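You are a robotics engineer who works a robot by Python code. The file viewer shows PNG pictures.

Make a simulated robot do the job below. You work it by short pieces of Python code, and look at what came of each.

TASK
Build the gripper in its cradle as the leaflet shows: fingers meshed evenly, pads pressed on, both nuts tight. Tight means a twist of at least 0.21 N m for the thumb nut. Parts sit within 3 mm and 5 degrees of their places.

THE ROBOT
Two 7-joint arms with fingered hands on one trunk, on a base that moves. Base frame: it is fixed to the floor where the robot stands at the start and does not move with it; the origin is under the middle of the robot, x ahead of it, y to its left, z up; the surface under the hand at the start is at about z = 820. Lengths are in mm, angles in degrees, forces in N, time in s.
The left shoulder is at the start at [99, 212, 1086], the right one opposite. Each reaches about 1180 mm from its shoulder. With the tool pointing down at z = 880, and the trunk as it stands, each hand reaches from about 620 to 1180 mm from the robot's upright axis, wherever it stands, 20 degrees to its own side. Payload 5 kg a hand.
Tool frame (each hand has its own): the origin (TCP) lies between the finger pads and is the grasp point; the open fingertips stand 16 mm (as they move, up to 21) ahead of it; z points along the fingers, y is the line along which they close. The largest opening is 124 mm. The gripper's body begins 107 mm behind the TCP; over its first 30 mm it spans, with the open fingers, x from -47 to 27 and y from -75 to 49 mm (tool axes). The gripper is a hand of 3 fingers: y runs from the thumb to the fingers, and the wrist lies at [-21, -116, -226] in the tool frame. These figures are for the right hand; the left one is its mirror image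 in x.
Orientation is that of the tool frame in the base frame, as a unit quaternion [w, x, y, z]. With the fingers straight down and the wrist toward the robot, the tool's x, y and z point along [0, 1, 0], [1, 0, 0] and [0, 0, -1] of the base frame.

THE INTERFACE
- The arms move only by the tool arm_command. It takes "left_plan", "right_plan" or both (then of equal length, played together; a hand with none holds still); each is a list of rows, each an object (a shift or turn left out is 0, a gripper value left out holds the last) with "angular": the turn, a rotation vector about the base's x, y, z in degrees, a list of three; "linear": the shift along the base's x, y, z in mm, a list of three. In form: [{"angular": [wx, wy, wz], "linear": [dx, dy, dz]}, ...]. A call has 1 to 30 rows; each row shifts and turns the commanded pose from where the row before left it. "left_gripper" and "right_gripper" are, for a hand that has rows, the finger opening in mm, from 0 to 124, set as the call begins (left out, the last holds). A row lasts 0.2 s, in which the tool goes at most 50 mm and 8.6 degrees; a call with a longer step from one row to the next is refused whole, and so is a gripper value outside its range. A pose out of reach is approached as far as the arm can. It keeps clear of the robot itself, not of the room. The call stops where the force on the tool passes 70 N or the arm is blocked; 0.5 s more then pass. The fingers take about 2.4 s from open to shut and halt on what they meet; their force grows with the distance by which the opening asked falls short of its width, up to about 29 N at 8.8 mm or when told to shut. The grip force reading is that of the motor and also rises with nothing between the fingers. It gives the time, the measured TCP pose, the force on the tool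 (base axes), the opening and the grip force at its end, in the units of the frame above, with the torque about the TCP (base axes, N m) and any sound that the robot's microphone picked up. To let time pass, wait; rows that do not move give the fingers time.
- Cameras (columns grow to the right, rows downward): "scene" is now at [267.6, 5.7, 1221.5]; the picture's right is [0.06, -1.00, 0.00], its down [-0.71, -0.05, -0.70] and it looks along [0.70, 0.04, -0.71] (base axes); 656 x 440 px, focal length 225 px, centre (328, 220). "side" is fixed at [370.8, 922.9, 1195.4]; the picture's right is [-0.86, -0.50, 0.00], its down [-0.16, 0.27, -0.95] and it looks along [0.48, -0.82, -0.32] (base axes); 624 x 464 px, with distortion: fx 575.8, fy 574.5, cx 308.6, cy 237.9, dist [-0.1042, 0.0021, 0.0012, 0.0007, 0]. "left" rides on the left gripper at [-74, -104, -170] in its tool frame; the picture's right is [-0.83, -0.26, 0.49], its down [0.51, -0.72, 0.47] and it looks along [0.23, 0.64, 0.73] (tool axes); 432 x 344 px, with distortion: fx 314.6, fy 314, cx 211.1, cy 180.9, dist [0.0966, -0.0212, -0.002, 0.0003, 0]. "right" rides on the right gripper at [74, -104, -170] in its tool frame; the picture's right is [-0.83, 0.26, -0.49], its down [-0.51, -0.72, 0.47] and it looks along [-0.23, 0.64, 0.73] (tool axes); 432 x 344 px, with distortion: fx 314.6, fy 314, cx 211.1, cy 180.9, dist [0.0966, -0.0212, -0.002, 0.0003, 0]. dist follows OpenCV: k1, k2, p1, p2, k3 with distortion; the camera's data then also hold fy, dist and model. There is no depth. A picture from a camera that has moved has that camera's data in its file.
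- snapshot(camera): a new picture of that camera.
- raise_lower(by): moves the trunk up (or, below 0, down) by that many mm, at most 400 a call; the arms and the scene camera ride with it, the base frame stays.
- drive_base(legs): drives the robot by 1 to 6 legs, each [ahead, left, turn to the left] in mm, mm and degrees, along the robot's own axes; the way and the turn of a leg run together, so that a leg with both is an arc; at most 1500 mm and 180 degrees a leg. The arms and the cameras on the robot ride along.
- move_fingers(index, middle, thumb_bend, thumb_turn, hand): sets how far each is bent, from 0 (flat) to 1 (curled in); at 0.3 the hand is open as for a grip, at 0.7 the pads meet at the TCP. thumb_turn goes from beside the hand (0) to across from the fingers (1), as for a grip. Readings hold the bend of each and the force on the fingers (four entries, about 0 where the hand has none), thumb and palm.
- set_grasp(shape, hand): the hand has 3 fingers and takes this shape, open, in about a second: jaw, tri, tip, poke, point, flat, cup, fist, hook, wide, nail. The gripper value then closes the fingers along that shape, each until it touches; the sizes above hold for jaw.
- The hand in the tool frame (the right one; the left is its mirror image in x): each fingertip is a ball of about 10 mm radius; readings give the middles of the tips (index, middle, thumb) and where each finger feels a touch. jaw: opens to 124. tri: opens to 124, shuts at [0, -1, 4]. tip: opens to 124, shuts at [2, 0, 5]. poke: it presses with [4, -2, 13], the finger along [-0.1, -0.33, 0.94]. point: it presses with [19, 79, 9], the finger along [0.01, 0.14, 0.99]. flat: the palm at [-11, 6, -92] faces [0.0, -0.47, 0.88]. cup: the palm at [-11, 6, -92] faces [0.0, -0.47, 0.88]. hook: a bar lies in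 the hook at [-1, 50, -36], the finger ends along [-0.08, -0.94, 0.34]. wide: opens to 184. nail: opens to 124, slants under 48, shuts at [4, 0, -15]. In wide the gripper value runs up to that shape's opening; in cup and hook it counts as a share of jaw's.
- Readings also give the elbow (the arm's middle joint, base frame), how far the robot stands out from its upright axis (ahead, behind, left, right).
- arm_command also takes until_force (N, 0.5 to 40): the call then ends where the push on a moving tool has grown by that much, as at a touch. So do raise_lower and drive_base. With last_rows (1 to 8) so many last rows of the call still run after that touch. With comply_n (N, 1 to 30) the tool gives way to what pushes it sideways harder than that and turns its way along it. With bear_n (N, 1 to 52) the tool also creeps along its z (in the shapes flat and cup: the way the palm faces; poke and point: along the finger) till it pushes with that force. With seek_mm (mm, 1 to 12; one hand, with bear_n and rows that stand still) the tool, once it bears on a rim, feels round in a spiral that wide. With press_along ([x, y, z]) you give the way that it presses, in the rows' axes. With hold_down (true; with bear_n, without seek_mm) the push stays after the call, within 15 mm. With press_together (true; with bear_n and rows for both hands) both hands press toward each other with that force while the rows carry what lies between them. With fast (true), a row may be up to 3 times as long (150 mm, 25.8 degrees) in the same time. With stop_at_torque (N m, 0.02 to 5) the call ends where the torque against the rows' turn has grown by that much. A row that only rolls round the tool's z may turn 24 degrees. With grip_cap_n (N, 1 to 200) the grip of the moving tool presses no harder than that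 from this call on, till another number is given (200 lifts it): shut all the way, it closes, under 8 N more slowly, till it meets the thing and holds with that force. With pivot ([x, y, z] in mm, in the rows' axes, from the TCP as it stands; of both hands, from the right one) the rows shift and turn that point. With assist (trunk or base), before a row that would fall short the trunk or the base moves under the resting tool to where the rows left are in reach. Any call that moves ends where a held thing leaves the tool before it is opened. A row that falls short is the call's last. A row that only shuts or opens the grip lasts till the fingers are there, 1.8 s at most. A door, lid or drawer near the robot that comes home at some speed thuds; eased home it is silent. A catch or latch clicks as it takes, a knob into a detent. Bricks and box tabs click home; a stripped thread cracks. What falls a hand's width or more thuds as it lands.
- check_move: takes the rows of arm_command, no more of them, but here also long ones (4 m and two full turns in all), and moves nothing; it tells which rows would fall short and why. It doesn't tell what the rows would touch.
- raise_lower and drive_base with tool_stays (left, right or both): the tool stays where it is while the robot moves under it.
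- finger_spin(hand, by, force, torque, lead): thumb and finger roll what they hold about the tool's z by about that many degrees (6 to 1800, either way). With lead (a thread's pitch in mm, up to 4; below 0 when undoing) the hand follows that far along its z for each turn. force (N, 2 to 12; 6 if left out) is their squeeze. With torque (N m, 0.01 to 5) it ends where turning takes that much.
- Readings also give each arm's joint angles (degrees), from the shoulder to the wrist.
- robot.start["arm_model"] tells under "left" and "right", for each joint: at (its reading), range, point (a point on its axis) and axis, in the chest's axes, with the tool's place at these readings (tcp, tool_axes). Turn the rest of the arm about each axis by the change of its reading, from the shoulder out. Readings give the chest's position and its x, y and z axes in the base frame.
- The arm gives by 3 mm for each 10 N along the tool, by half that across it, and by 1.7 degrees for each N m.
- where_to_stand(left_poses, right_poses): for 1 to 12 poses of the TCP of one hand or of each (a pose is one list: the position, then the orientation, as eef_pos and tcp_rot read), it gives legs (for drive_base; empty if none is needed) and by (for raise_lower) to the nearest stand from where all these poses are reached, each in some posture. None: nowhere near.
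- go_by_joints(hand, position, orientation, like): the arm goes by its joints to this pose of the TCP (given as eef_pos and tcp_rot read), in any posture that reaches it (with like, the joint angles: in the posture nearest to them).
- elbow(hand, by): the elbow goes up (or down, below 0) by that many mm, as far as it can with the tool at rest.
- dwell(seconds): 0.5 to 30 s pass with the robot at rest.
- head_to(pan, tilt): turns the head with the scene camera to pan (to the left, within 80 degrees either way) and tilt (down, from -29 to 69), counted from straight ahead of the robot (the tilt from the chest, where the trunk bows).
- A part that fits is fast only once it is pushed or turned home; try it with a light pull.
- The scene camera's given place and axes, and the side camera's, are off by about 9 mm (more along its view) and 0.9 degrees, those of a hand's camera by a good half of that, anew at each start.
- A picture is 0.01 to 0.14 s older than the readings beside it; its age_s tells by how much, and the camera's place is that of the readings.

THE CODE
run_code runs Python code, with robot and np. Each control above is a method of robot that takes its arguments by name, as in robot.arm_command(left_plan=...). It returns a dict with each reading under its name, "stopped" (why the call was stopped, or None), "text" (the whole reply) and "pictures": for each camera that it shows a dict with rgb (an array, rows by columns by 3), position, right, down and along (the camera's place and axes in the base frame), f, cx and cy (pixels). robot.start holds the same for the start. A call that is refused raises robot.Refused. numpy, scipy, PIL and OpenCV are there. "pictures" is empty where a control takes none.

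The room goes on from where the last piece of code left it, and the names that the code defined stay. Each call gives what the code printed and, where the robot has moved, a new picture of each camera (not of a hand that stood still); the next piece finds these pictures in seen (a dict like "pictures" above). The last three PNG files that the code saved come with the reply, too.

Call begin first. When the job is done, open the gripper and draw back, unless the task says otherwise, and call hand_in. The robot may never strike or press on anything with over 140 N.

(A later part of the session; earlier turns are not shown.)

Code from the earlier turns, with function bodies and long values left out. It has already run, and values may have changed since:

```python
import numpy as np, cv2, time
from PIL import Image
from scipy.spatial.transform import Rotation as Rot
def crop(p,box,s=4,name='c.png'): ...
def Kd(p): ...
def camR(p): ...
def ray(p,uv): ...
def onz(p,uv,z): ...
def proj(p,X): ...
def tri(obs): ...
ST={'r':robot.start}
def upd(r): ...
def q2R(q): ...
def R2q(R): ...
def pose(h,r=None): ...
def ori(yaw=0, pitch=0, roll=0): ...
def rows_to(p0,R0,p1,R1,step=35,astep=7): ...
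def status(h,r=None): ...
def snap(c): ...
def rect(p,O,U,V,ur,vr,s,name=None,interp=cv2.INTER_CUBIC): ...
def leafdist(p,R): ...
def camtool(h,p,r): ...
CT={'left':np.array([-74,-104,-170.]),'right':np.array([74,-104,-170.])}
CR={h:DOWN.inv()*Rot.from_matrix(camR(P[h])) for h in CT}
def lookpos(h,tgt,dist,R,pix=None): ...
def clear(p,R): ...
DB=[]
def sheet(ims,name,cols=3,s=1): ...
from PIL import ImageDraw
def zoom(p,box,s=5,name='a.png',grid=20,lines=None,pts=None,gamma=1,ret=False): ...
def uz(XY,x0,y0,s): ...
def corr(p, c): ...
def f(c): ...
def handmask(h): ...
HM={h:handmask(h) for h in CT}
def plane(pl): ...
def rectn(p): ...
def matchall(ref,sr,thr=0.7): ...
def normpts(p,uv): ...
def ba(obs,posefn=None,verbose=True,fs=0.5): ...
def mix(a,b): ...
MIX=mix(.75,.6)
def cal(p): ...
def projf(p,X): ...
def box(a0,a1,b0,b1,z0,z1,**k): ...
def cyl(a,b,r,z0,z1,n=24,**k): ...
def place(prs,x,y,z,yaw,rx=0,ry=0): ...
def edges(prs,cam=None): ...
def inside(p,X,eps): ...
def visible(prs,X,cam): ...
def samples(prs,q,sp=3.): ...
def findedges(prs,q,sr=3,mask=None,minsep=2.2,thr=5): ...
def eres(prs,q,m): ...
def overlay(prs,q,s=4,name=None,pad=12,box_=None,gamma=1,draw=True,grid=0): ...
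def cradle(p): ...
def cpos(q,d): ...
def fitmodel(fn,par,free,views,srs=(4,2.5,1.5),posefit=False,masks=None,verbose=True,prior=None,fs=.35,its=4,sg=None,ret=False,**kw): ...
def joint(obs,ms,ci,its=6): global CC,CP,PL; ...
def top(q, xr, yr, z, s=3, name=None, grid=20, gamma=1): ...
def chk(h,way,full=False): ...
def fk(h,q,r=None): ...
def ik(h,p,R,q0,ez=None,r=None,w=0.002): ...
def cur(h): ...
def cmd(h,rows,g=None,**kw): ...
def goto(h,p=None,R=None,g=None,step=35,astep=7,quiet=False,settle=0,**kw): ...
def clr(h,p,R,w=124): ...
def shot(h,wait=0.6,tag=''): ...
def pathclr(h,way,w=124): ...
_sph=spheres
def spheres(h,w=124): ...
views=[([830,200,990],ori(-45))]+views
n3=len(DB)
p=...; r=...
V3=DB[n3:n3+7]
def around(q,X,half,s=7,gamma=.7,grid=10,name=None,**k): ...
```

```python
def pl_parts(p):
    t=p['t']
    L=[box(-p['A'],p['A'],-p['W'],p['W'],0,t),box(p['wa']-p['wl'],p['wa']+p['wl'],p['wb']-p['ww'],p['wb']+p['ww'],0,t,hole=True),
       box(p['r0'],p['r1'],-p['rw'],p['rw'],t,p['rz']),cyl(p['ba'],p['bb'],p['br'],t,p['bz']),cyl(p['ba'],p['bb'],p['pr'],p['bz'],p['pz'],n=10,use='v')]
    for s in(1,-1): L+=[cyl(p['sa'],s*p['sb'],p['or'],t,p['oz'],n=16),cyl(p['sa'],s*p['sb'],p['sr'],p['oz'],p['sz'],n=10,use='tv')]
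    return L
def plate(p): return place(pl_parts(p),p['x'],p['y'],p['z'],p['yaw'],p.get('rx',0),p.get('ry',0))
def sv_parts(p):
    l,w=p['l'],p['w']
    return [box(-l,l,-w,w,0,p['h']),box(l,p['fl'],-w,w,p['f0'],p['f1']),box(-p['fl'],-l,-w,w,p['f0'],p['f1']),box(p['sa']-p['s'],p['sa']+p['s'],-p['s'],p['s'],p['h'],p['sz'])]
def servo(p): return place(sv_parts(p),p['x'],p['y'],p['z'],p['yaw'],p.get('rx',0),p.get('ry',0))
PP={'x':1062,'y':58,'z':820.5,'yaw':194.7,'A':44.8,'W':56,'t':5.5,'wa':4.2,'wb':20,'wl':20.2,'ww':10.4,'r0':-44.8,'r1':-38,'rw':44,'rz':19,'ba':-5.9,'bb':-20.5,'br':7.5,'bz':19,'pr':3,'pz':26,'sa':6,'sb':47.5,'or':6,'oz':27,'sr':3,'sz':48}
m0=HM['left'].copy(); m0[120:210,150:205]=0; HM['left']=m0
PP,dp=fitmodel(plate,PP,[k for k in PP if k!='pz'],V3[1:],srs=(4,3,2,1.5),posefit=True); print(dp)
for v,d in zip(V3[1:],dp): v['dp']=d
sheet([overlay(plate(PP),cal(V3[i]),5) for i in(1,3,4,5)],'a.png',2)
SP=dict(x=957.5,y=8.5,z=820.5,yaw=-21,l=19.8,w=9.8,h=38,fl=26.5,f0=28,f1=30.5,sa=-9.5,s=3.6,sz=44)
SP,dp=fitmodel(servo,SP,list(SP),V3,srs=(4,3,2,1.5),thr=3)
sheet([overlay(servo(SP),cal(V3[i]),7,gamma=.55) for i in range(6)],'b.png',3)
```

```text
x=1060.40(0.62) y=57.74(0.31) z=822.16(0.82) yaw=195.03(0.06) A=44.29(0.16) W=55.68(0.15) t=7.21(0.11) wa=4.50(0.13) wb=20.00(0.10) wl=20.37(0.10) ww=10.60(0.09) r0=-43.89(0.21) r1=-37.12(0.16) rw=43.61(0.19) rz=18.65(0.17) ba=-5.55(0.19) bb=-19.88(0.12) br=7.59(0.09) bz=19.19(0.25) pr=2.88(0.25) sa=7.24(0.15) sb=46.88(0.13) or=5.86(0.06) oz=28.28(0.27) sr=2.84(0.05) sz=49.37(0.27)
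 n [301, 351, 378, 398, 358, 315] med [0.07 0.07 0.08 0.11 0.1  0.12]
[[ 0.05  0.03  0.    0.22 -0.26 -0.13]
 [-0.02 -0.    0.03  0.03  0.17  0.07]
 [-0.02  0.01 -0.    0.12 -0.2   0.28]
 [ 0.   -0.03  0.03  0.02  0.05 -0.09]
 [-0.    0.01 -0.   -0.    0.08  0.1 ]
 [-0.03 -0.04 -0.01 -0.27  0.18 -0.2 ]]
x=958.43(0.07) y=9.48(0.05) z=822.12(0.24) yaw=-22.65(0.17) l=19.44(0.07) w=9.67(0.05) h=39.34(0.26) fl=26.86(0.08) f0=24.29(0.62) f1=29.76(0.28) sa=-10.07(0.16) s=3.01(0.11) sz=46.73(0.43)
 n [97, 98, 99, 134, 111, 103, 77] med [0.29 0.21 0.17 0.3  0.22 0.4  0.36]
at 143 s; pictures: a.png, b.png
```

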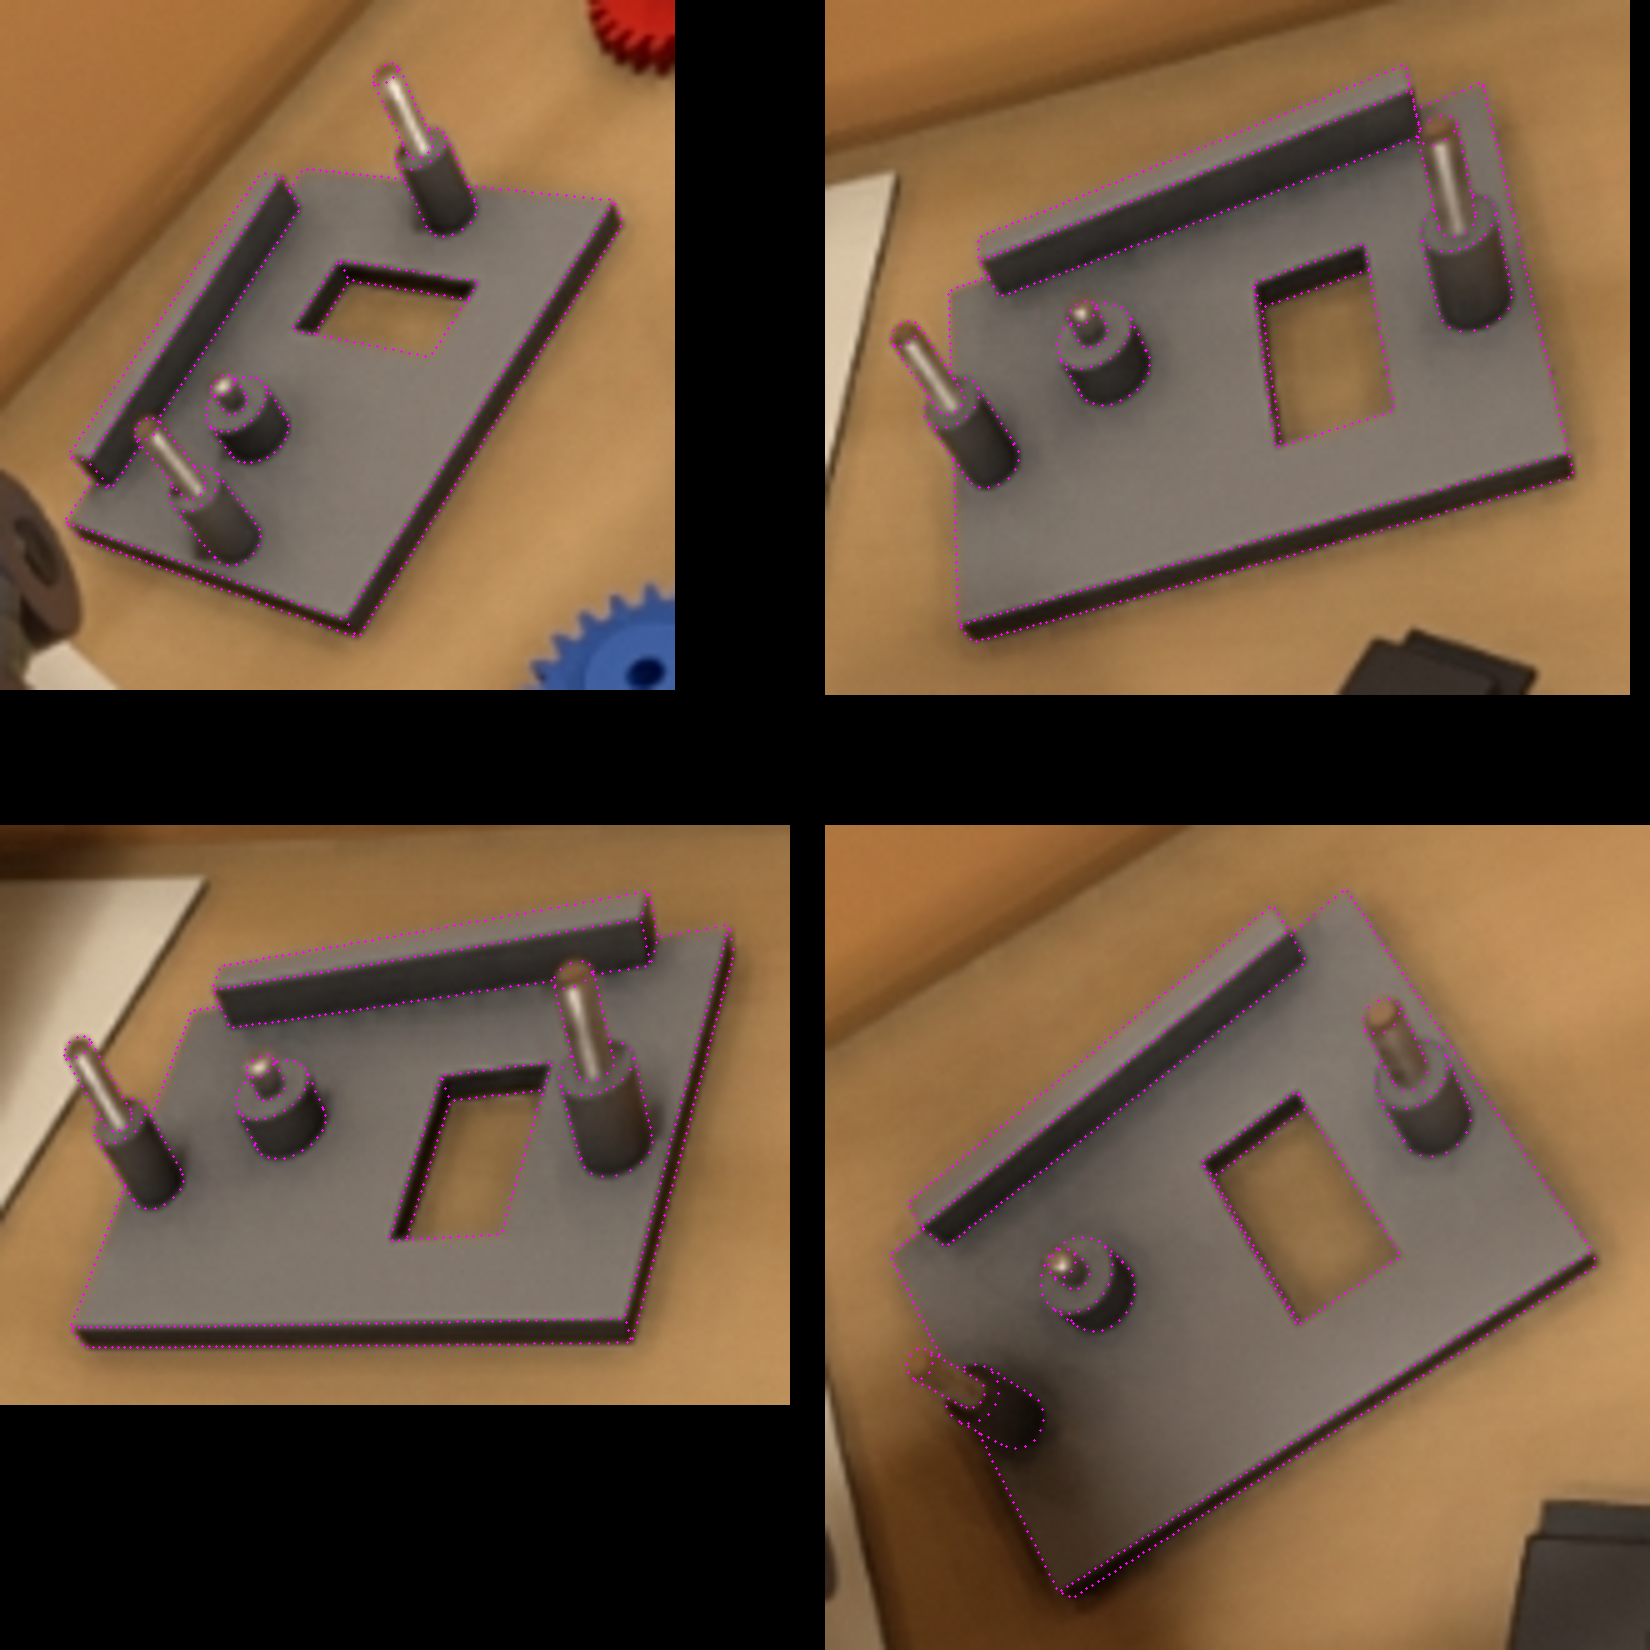

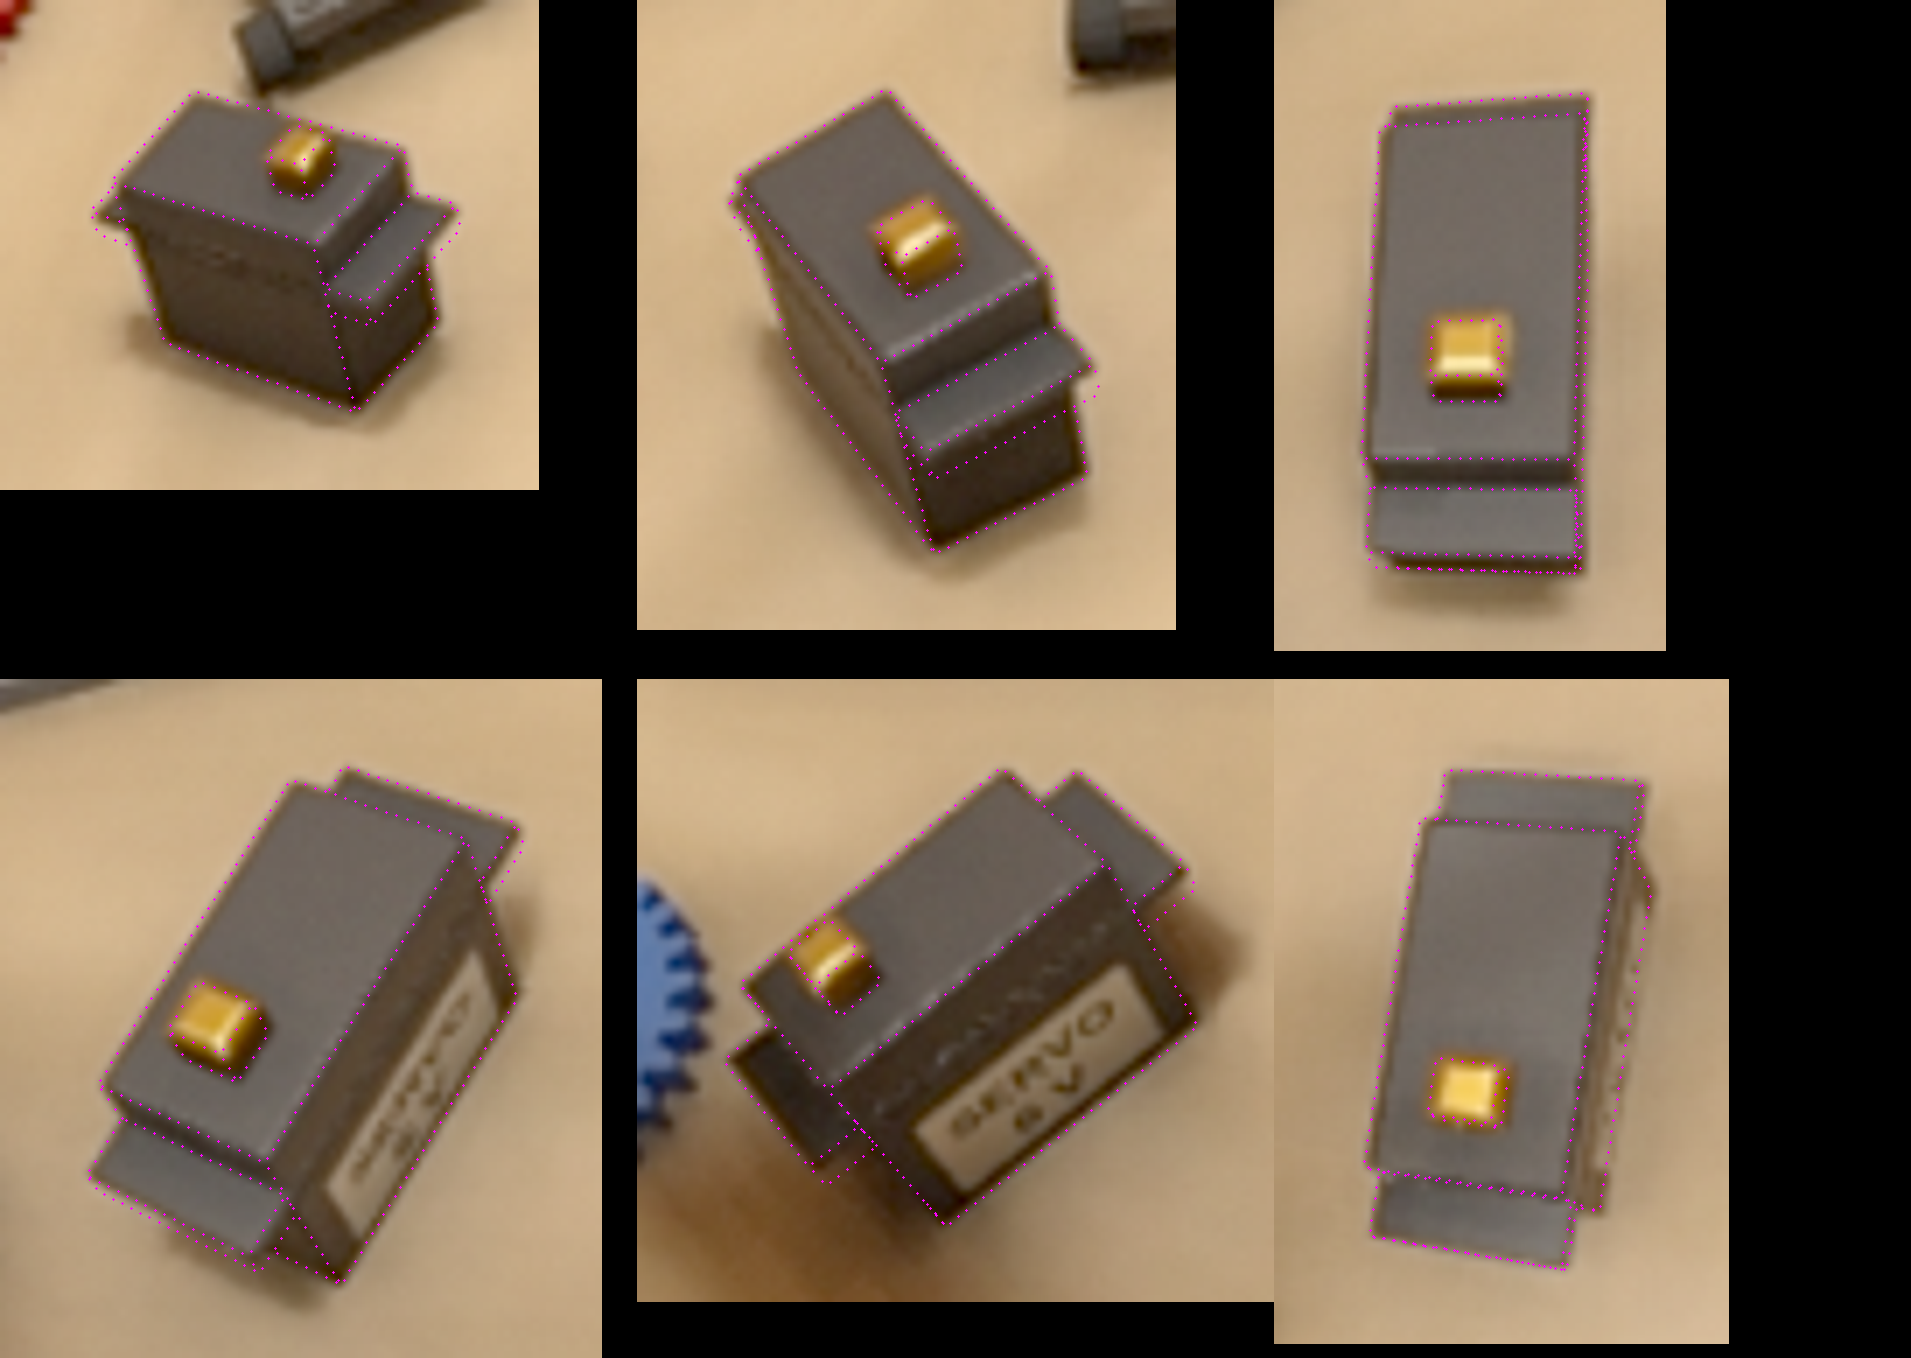

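```python
SP.update(f0=27.3)
goto('left',[820,330,1020],ori(-45,10))
R=ori(-85,35); p=lookpos('left',[800,0,1030],370,R,(300,170)); print(p,clr('left',p,R,'curl'))
chk('left',[(p,R)])
goto('left',p+[0,40,0],R)
upd(robot.set_grasp(shape='jaw',hand='right'))
goto('right',[800,0,1000],ori(0,0),g=90)
goto('left',p,R)
r=upd(robot.dwell(seconds=1)); print(r['right_fingertips'],r['right_width'])
s=shot('left',0); crop(s,(0,0,432,344),3,'a.png');
```

```text
left t 145.8 pos [ 821.7  331.3 1019.2] ypr [-45.18  10.02   0.21] F [0.2, 0.6, 0.4] T [0.01, 0.01, 0.05] w 93.9 gf 0.1
[ 866.22  170.35 1078.53] {'leaf': 162, 'leaf2': 374, 'wall': 207, 'zmin': 1025}
left every row is in reach
left t 147.6 pos [ 866.9  210.3 1079.3] ypr [-84.89  35.3   -0.18] F [-0.4, -0.5, -0.1] T [0.02, 0.02, -0.01] w 93.9 gf 0.1
right t 151.4 pos [ 798.8    0.1 1000.9] ypr [ 0.08  0.08 -0.08] F [0.9, 1.3, -0.2] T [-0.01, 0.01, 0.01] w 91.4 gf 0.1
left t 153.1 pos [ 868.   170.1 1079.1] ypr [-84.67  35.2   -0.13] F [-0.3, 0.0, 0.4] T [-0.01, 0.03, -0.01] w 93.9 gf 0.0
[[8.2, 54.4, 4.2], [-16.0, 54.8, 5.2], [-0.8, -56.0, 3.9]] 91.4
at 154 s; pictures: scene, right, left, side, a.png
```

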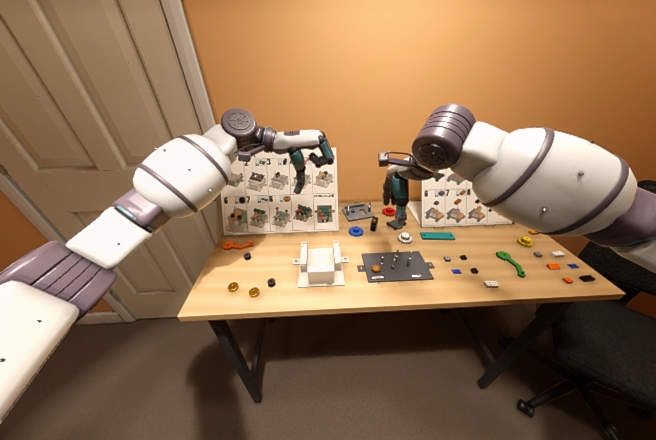

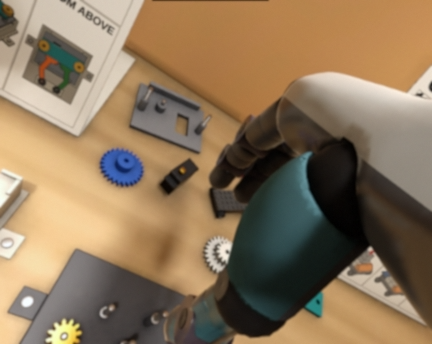

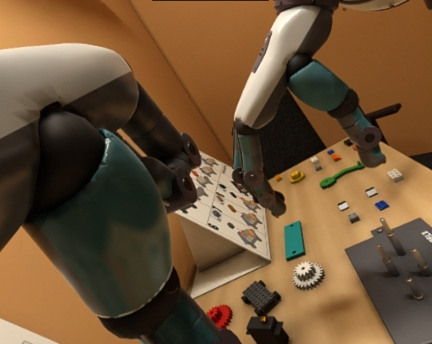

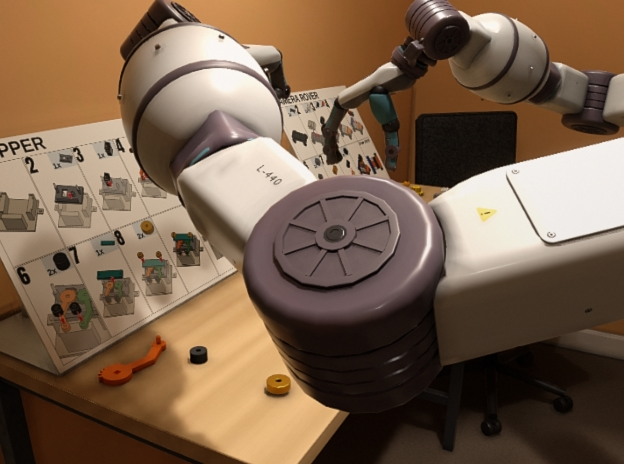

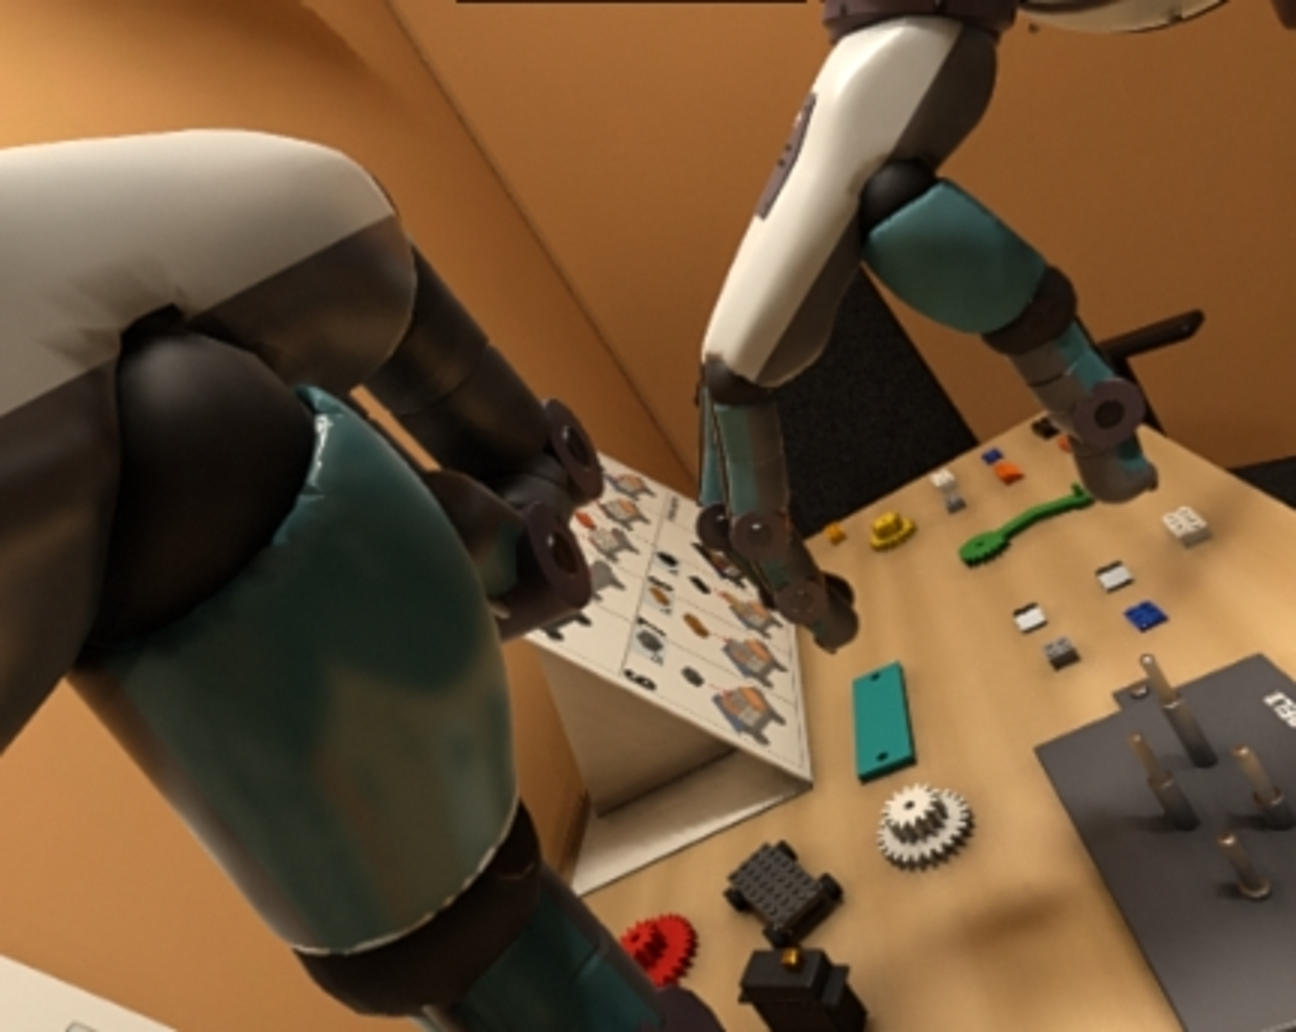

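```python
goto('right',[800,10,1070],ori(0,0))
def side_of(s,h='right',x=5,yr=(-100,100),zr=(-25,110),sc=3.2):
    p,R=pose(h,s['r']); M=R.as_matrix()
    im=rect(cal(s),p+M[:,0]*x,M[:,1],-M[:,2],yr,zr,sc); im=Image.fromarray((255*(im/255.)**.6).astype('u1')); d=ImageDraw.Draw(im)
    for y in range(yr[0],yr[1],10):
        for z in range(-20,zr[1],10):
            X=(y-yr[0])*sc;Y=(zr[1]-z)*sc; d.point([(X,Y),(X+1,Y),(X,Y+1),(X+1,Y+1)],fill=(255,255,0) if y and z else (255,0,0))
    for t in s['r'][h+'_fingertips']:
        X=(t[1]-yr[0])*sc;Y=(zr[1]+t[2])*sc; d.ellipse([X-10*sc,Y-10*sc,X+10*sc,Y+10*sc],outline=(0,255,0))
    d.text((5,5),s['tag'],fill=(255,255,255)); return im
ims=[]
for sh,gs in(('jaw',(90,40,20)),('tip',(55,30,15)),('nail',(45,30,12))):
    upd(robot.set_grasp(shape=sh,hand='right'))
    for g in gs:
        cmd('right',[{'linear':[0,0,0]}],g); s=shot('left',1.0,'%s %d'%(sh,g)); print(sh,g,s['r']['right_width'],s['r']['right_fingertips'],s['r']['right_eef_pos']); ims.append(side_of(s))
sheet(ims,'a.png',3)
```

```text
right t 155.2 pos [ 798.5    8.1 1072.1] ypr [-0.    0.08  0.08] F [0.7, -0.1, -0.2] T [0.03, -0.02, 0.03] w 91.4 gf 0.1
jaw 90 90.2 [[8.4, 54.2, 4.9], [-15.1, 55.2, 5.5], [-0.3, -55.8, 3.6]] [798.7, 8.3, 1072.2]
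jaw 40 39.2 [[7.7, 29.5, 5.0], [-16.2, 29.9, 5.3], [-0.4, -31.2, 4.0]] [798.7, 8.3, 1072.2]
jaw 20 19.1 [[7.6, 18.9, 5.6], [-15.9, 20.8, 5.3], [0.2, -21.6, 3.9]] [798.7, 8.3, 1072.2]
tip 55 55.6 [[0.9, 37.5, 5.1], [-13.0, -4.9, -56.4], [0.1, -38.7, 3.3]] [798.7, 8.3, 1072.2]
tip 30 28.5 [[2.4, 25.1, 4.2], [-11.7, -4.0, -57.1], [-0.2, -26.0, 3.8]] [798.7, 8.3, 1072.2]
tip 15 14.5 [[1.6, 16.5, 5.7], [-12.8, -4.8, -56.7], [0.5, -17.7, 2.4]] [798.7, 8.3, 1072.2]
nail 45 45.7 [[3.3, 32.7, -14.4], [-14.0, -3.7, -57.1], [2.9, -34.6, -17.0]] [798.7, 8.3, 1072.2]
nail 30 30.0 [[3.7, 24.8, -13.7], [-14.0, -3.7, -57.1], [3.3, -26.8, -15.8]] [798.7, 8.3, 1072.2]
nail 12 11.6 [[6.2, 16.7, -14.3], [-14.0, -3.7, -57.1], [2.7, -17.3, -15.7]] [798.7, 8.3, 1072.2]
at 181 s; pictures: scene, right, side, a.png
```

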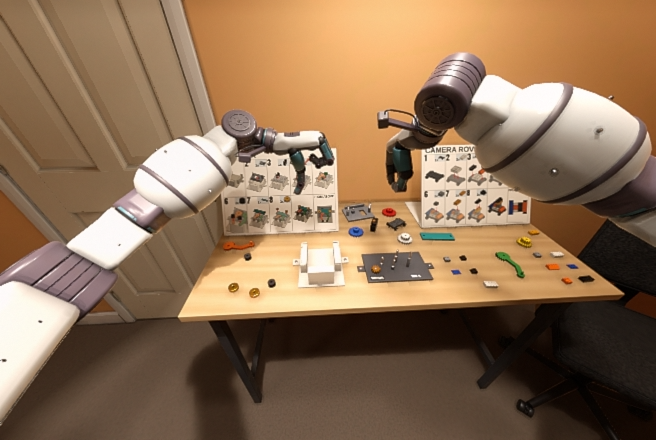

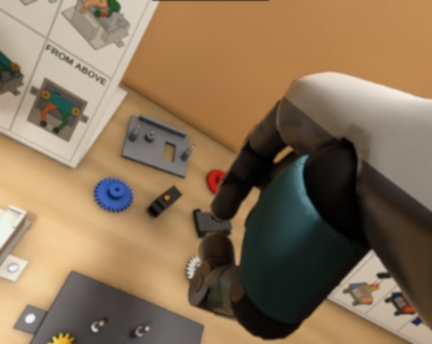

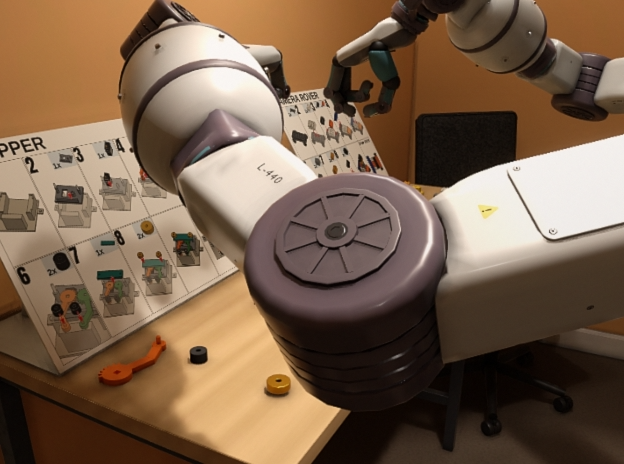

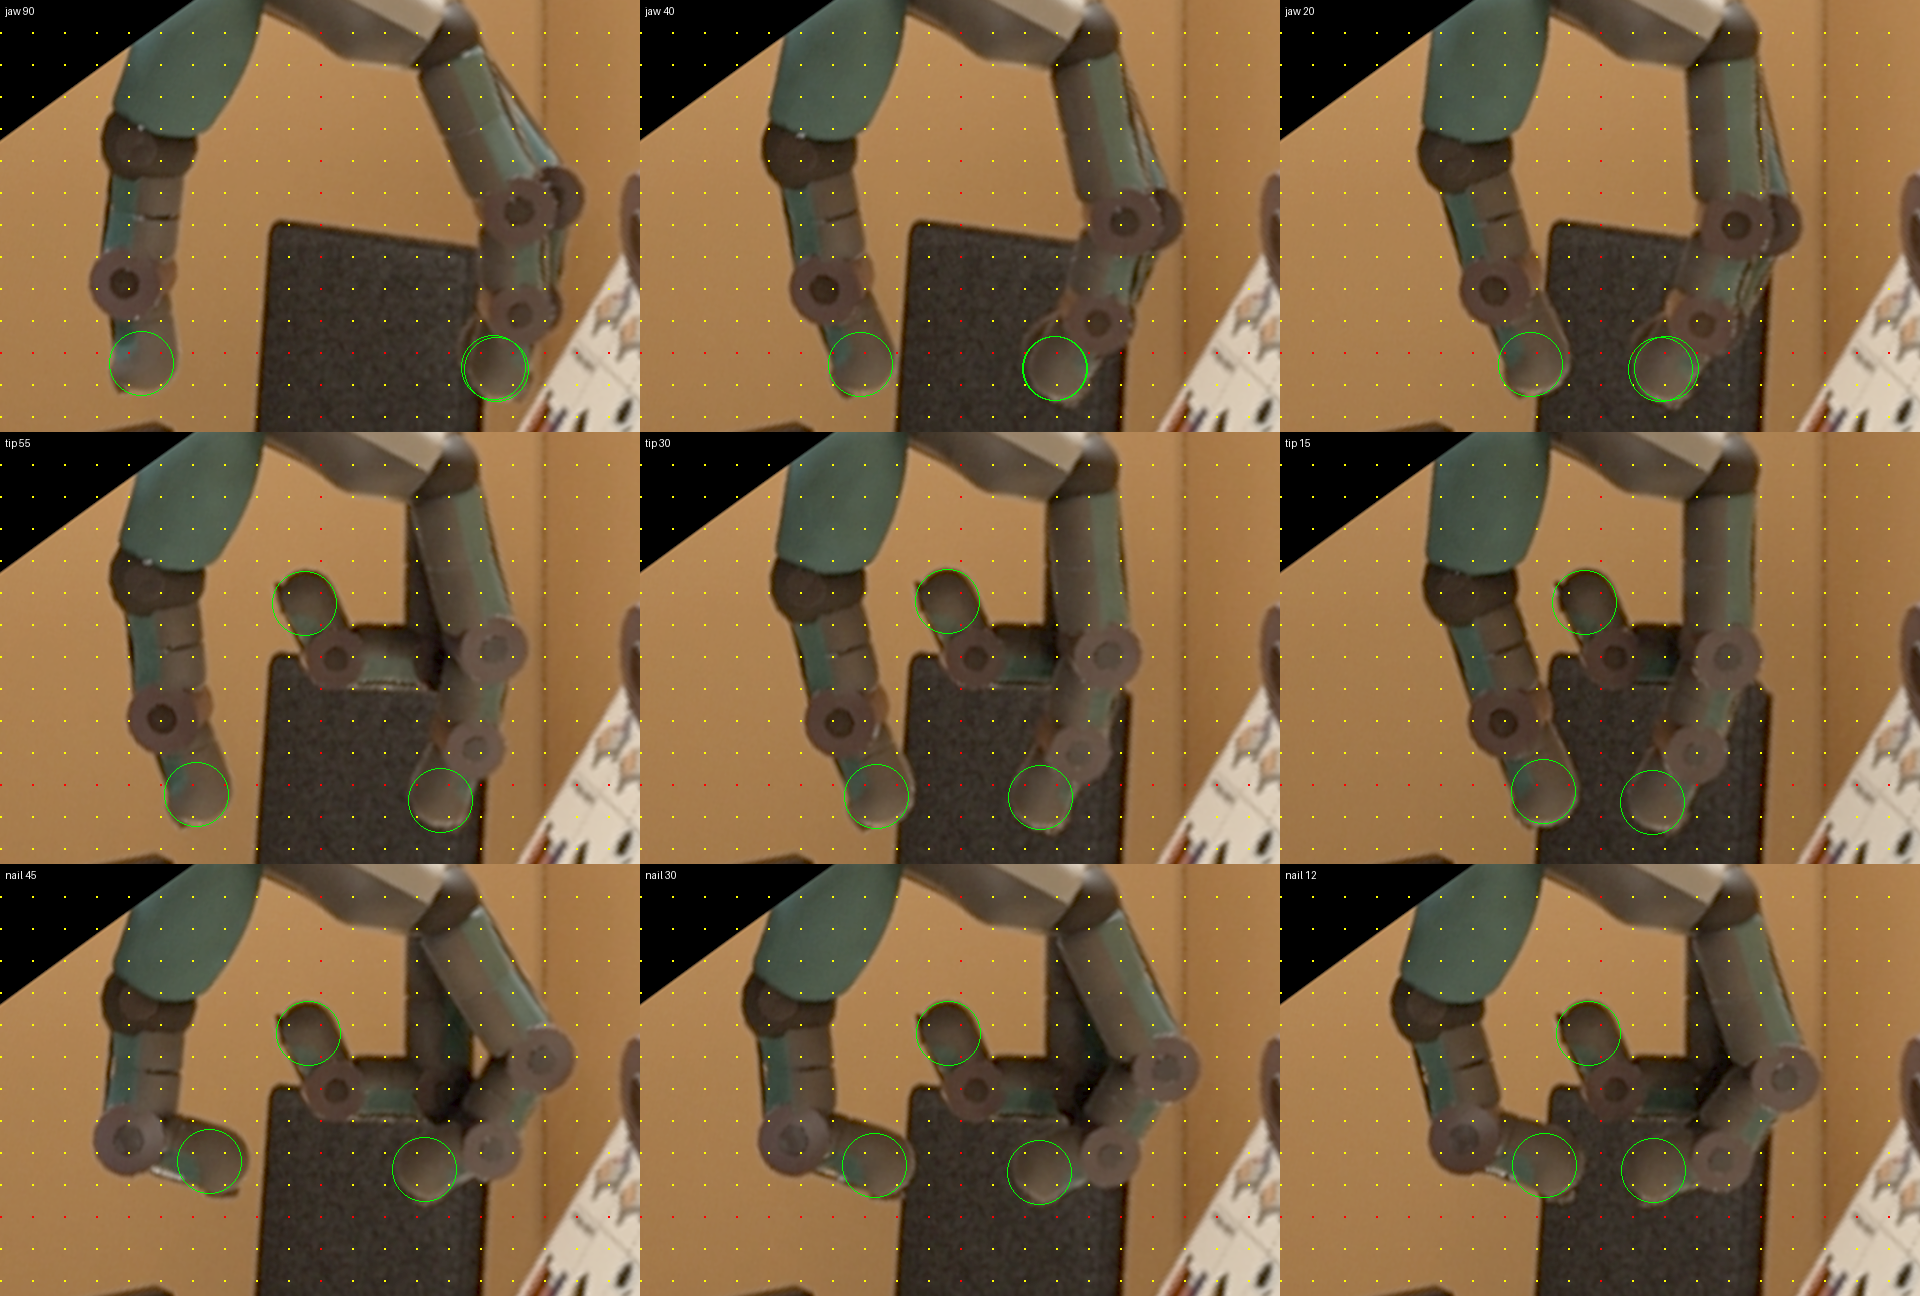

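```python
goto('left',[800,420,1060],ori(-60,10))
goto('left',[760,480,1020],ori(-60,0))
upd(robot.set_grasp(shape='jaw',hand='right'))
Rg=ori(15,2.3); pg=np.array([PP['x'],PP['y'],822+15.8])+Rg.apply([2,0,0])*[1,1,0]
print(pg,clr('right',pg,Rg,97))
Rp=ori(182.7,2.3)
way=[([960,40,960],Rg),(pg+[0,0,70],Rg),(pg,Rg),(pg+[0,0,90],Rg),([880,60,960],Rg)]+[([800,170,950],ori(y,2.3)) for y in(30,70,110,150,182.7)]+[([791,205,871],Rp)]
pathclr('right',way,97); chk('right',way)
goto('right',[960,40,960],Rg,g=97)
goto('right',pg+[0,0,70],Rg,settle=3)
s=shot('right'); print(s['r']['right_elbow'],s['r']['right_fingertips'])
P2,_=fitmodel(plate,PP,['x','y','yaw'],[s],srs=(3,2,1.5)); overlay(plate(PP),cal(s),5,'a.png');
```

```text
left t 184.0 pos [ 799.6  421.9 1060.6] ypr [-59.97  10.08  -0.09] F [-0.7, 0.0, 0.0] T [0.0, -0.01, -0.02] w 93.9 gf 0.1
left t 185.1 pos [ 762.4  480.6 1020.5] ypr [-59.87   0.19  -0.17] F [-0.6, 0.8, 0.6] T [0.01, 0.03, -0.01] w 93.9 gf 0.0
[1059.88   59.68  837.8 ] {'leaf': 50, 'leaf2': 150, 'wall': 8, 'zmin': 822}
[960  40 960] {'leaf': 67, 'leaf2': 187, 'wall': 109, 'zmin': 944}
[1059.9   59.7  907.8] {'leaf': 50, 'leaf2': 162, 'wall': 8, 'zmin': 892}
[1059.9   59.7  837.8] {'leaf': 50, 'leaf2': 150, 'wall': 8, 'zmin': 822}
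[1059.9   59.7  927.8] {'leaf': 50, 'leaf2': 150, 'wall': 8, 'zmin': 822}
[880  60 960] {'leaf': 46, 'leaf2': 166, 'wall': 8, 'zmin': 912}
[800 170 950] {'leaf': 83, 'leaf2': 227, 'wall': 188, 'zmin': 934}
[800 170 950] {'leaf': 120, 'leaf2': 326, 'wall': 265, 'zmin': 934}
[800 170 950] {'leaf': 139, 'leaf2': 275, 'wall': 229, 'zmin': 934}
[800 170 950] {'leaf': 128, 'leaf2': 271, 'wall': 169, 'zmin': 934}
[800 170 950] {'leaf': 120, 'leaf2': 284, 'wall': 159, 'zmin': 934}
[791 205 871] {'leaf': 87, 'leaf2': 294, 'wall': 161, 'zmin': 855}
right every row is in reach
right t 187.8 pos [961.6  40.7 961.1] ypr [14.95  2.13  0.05] F [0.4, 0.8, -0.8] T [-0.03, 0.01, 0.01] w 97.2 gf 0.1
right t 189.5 pos [1064.5   63.4  906.6] ypr [15.12  2.2  -0.05] F [-0.6, -0.3, 0.1] T [-0.01, 0.01, -0.03] w 97.2 gf 0.2
[562.3, -201.7, 1073.2] [[7.7, 57.9, 4.6], [-13.8, 58.3, 5.5], [-0.3, -58.8, 3.1]]
x=1061.81(0.07) y=57.78(0.10) yaw=194.89(0.11)
 n [224] med [0.2]
at 190 s; pictures: scene, right, left, side, a.png
```

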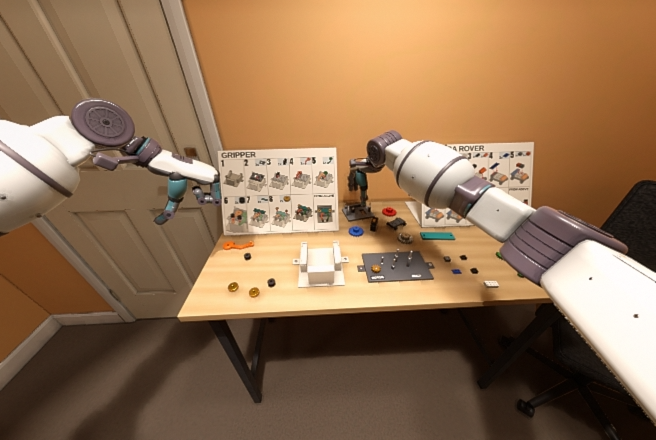

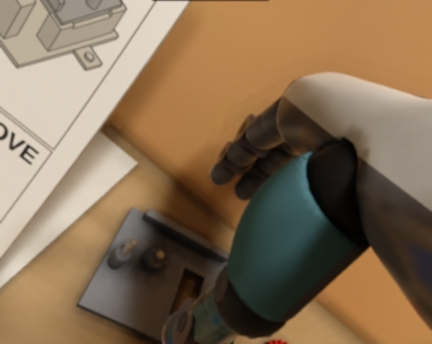

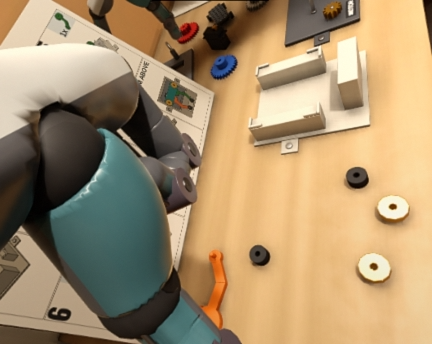

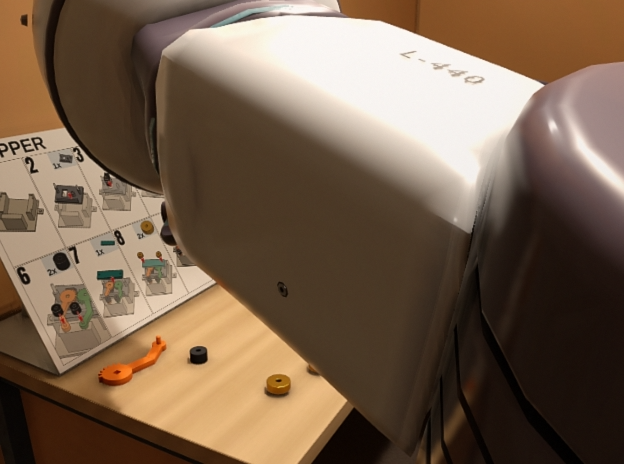

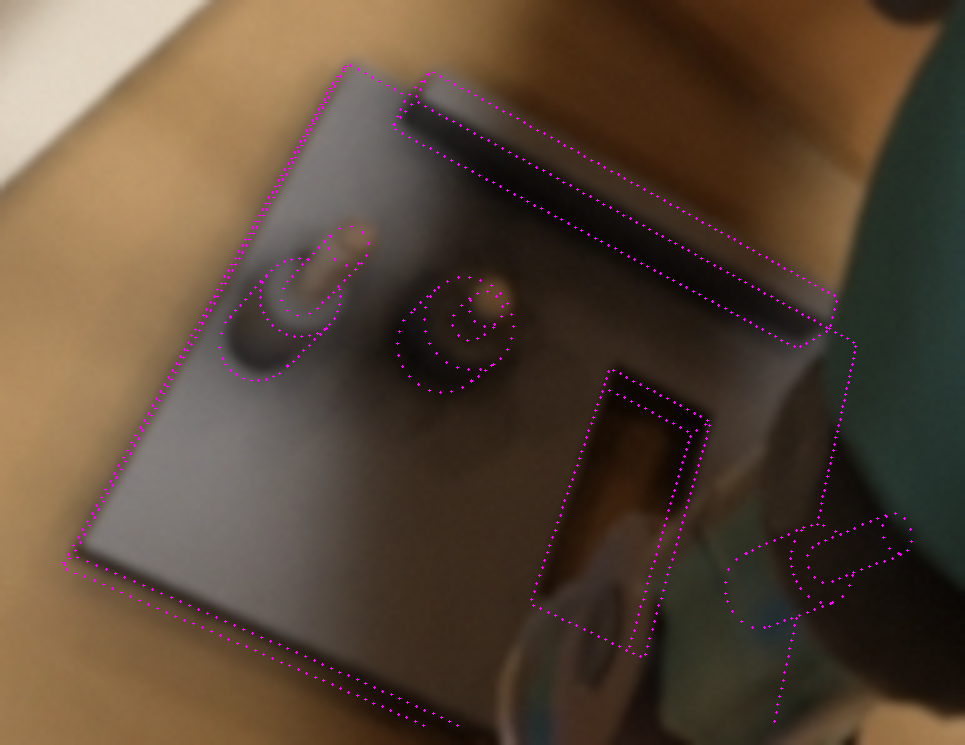

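```python
def cur(h): return pose(h)
def hand_of(s):
    q=MIX(s); R=Rot.from_matrix(camR(q))*CR[s['h']].inv(); return q['position']-R.apply(CT[s['h']]),R
Z={'linear':[0,0,0]}
def rel(h,d=(0,0,0),w=(0,0,0),n=None,g=None,step=10,astep=5,settle=2,quiet=False,**kw):
    d=np.array(d,float);w=np.array(w,float); n=n or int(max(1,np.ceil(np.linalg.norm(d)/step),np.ceil(np.linalg.norm(w)/astep)))
    r=cmd(h,[{'linear':[float(a) for a in d/n],'angular':[float(a) for a in w/n]}]*n+[Z]*settle,g,**kw)
    if not quiet: status(h)
    return r
def fine(h,p,R,g=None,tol=1.0,step=30):
    goto(h,p,R,g,step=step,settle=3,quiet=True)
    for k in range(2):
        if ST['r']['stopped']: break
        a,b=pose(h)
        if np.linalg.norm(a-p)<tol and (b*R.inv()).magnitude()<np.radians(.35): break
        goto(h,p,R,settle=2,quiet=True)
    status(h)
pg=np.array([P2['x'],P2['y'],822+15.8])+Rg.apply([2,0,0])*[1,1,0]
t,R=hand_of(s); print(t,pg)
rel('right',pg+[0,0,40]-t,(Rg*R.inv()).as_rotvec(degrees=True))
s=shot('right'); P2,_=fitmodel(plate,P2,['x','y','yaw'],[s],srs=(3,2,1.5)); t,R=hand_of(s); print(t)
pg=np.array([P2['x'],P2['y'],822+15.8])+Rg.apply([2,0,0])*[1,1,0]
rel('right',(pg-t)*[1,1,0])
r=rel('right',[0,0,-32],n=8,settle=0,until_force=6)
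r=rel('right',[0,0,-14],n=14,settle=0,until_force=3); print(r['text'])
```

```text
[1064.     63.17  907.14] [1061.29   59.71  837.8 ]
right t 191.2 pos [1059.9   56.2  877.7] ypr [14.95  2.38  0.1 ] F [0.0, -0.2, -1.1] T [0.0, -0.01, 0.0] w 97.2 gf 0.0
x=1060.96(0.07) y=56.61(0.09) yaw=195.04(0.13)
 n [221] med [0.24]
[1059.83   56.83  878.05]
right t 192.5 pos [1061.5   58.5  877.2] ypr [14.95  2.38  0.1 ] F [-0.7, 0.6, 0.4] T [0.04, 0.03, 0.04] w 97.2 gf 0.1
right t 194.6 pos [1059.9   58.3  846.2] ypr [14.95  2.38  0.1 ] F [-0.2, -0.6, -0.1] T [-0.01, 0.01, 0.01] w 97.2 gf 0.1
STOPPED: stopped in row 12 (right hand): the force on the tool changed by as much as was asked; the commanded pose now lies on the row's line, as far along as the tool got
right t 197.5 pos [1059.3   60.   836.5] ypr [15.05  2.36 -0.07] F [0.5, -0.1, 0.7] T [-0.01, 0.03, -0.03] w 97.9 gf 0.1
t: 197.5
left_eef_pos: [762.3, 480.7, 1020.6]
left_tcp_rot: [0.0, 0.965, 0.261, -0.002]
left_force: [0.2, 0.6, 0.3]
left_ft_torque: [0.02, 0.0, -0.01]
left_width: 93.9
left_grasp_force: 0.0
left_shape: fingers
left_bend: [1.0, 1.0, 0.0, 1.0]
left_finger forces: [0.0, 0.1, 0.1, 0.0, 0.1, 0.0]
left_fingertips: [[-9.1, -7.4, -70.2], [13.3, -8.8, -69.3], [1.4, -102.9, -20.0]]
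left_joint angles: [103.5, 65.1, -59.4, 101.2, 101.7, -72.2, -26.3]
left_elbow: [348.4, 797.9, 1128.7]
right_eef_pos: [1059.3, 60.0, 836.5]
right_tcp_rot: [0.013, 0.608, 0.793, 0.016]
right_force: [0.5, -0.1, 0.7]
right_ft_torque: [-0.01, 0.03, -0.03]
right_width: 97.9
right_grasp_force: 0.1
right_shape: jaw
right_bend: [0.39, 0.39, 0.38, 0.99]
right_finger forces: [0.0, 0.1, 0.1, 0.0, 0.2, 0.0]
right_fingertips: [[7.7, 57.9, 4.6], [-13.8, 58.3, 5.5], [-0.3, -58.8, 3.1]]
right_joint angles: [101.6, 22.7, -66.6, 59.4, 53.7, -56.3, 20.6]
right_elbow: [552.8, -199.5, 1041.0]
right joints allow a turn about the tool's z of: [90.0, -50.0]
trunk travel left (down, up): [-377.0, 187.0]
robot x, y, heading: [38.3, 168.3, -0.4]
stands out: [1115.0, 278.0, 722.0, 460.0]
chest position: [104.4, 168.0, 1192.3]
chest axes: [[0.8561, -0.0033, -0.5169], [0.0038, 1.0, 0.0], [0.5169, -0.002, 0.8561]]
head pan, tilt: [0.0, 35.0]
stopped in row 12 (right hand): the force on the tool changed by as much as was asked; the commanded pose now lies on the row's line, as far along as the tool got
at 198 s; pictures: scene, right, side
```

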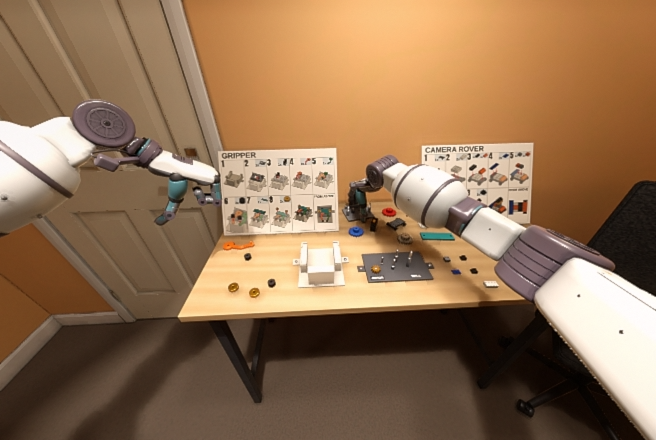

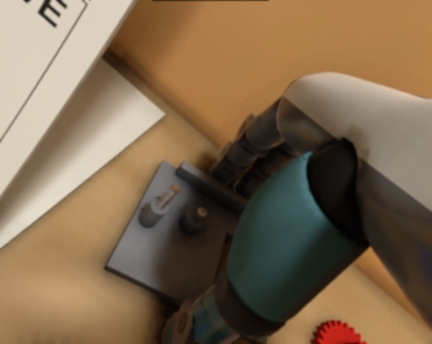

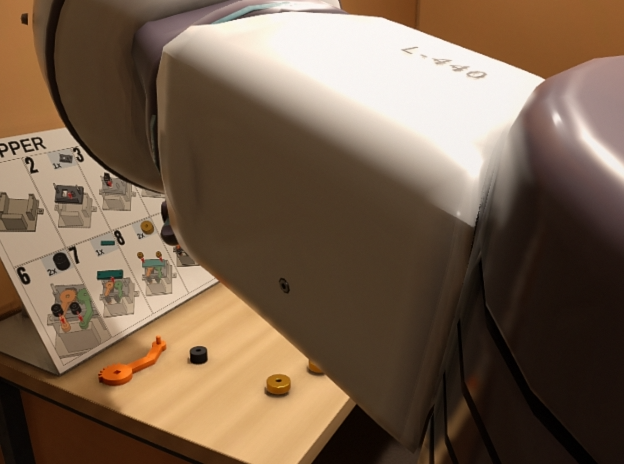

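```python
def grip(h):
    r=ST['r']; print(h,'w',r[h+'_width'],'gf',r[h+'_grasp_force'],'ff',r[h+'_finger forces'],'tips',r[h+'_fingertips'],[l for l in r['text'].split('\n') if 'touch' in l or 'sound' in l or 'heard' in l])
r=cmd('right',[Z]*6,0,grip_cap_n=18); status('right'); grip('right')
r=rel('right',[0,0,12],n=6,settle=3); grip('right')
s=shot('right')
HMc={h:HM[h].copy() for h in HM}
m=HM['right'].copy(); m[130:344,205:]=0; m[280:,160:]=0
P3,_=fitmodel(plate,dict(P2,z=822+12,rx=0,ry=0),['x','y','z','yaw','rx','ry'],[s],srs=(4,3,2,1.5),masks=[m],prior=dict(rx=2,ry=2)); overlay(plate(P3),cal(s),5,'a.png');
```

```text
right t 199.8 pos [1059.2   59.9  842.5] ypr [14.95  1.9   0.16] F [1.2, 1.3, 8.7] T [-0.11, 0.4, 0.02] w 69.6 gf 18.6
right w 69.6 gf 18.6 ff [11.0, 5.8, 0.0, 0.0, 19.6, 0.0] tips [[9.3, 44.3, 4.9], [-14.8, 45.2, 3.3], [-1.4, -46.2, 5.0]] ['right_touch: [[8.0, 36.8, 5.3], [-15.6, 37.4, 4.8], [-5.4, -48.8, 14.5]]']
STOPPED: stopped in row 9 (right hand): the held thing left the tool; the commanded pose is now the measured one
right t 201.8 pos [1060.    58.8  849.5] ypr [14.95  2.45  0.01] F [-0.3, -0.2, -0.3] T [0.01, -0.03, 0.01] w 32.3 gf 4.7
right w 32.3 gf 4.7 ff [0.4, 0.1, 0.0, 0.0, 0.0, 0.1] tips [[8.0, 20.9, 3.5], [-15.1, 25.1, 3.6], [0.9, -18.7, 2.3]] ['right_touch: [[6.9, 14.0, 9.1], -, -]']
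x=1062.92(0.93) y=56.07(0.54) z=833.50(1.17) yaw=196.00(1.18) rx=0.10(0.69) ry=1.06(0.78)
 n [31] med [0.32]
at 202 s; pictures: scene, right, side, a.png
```

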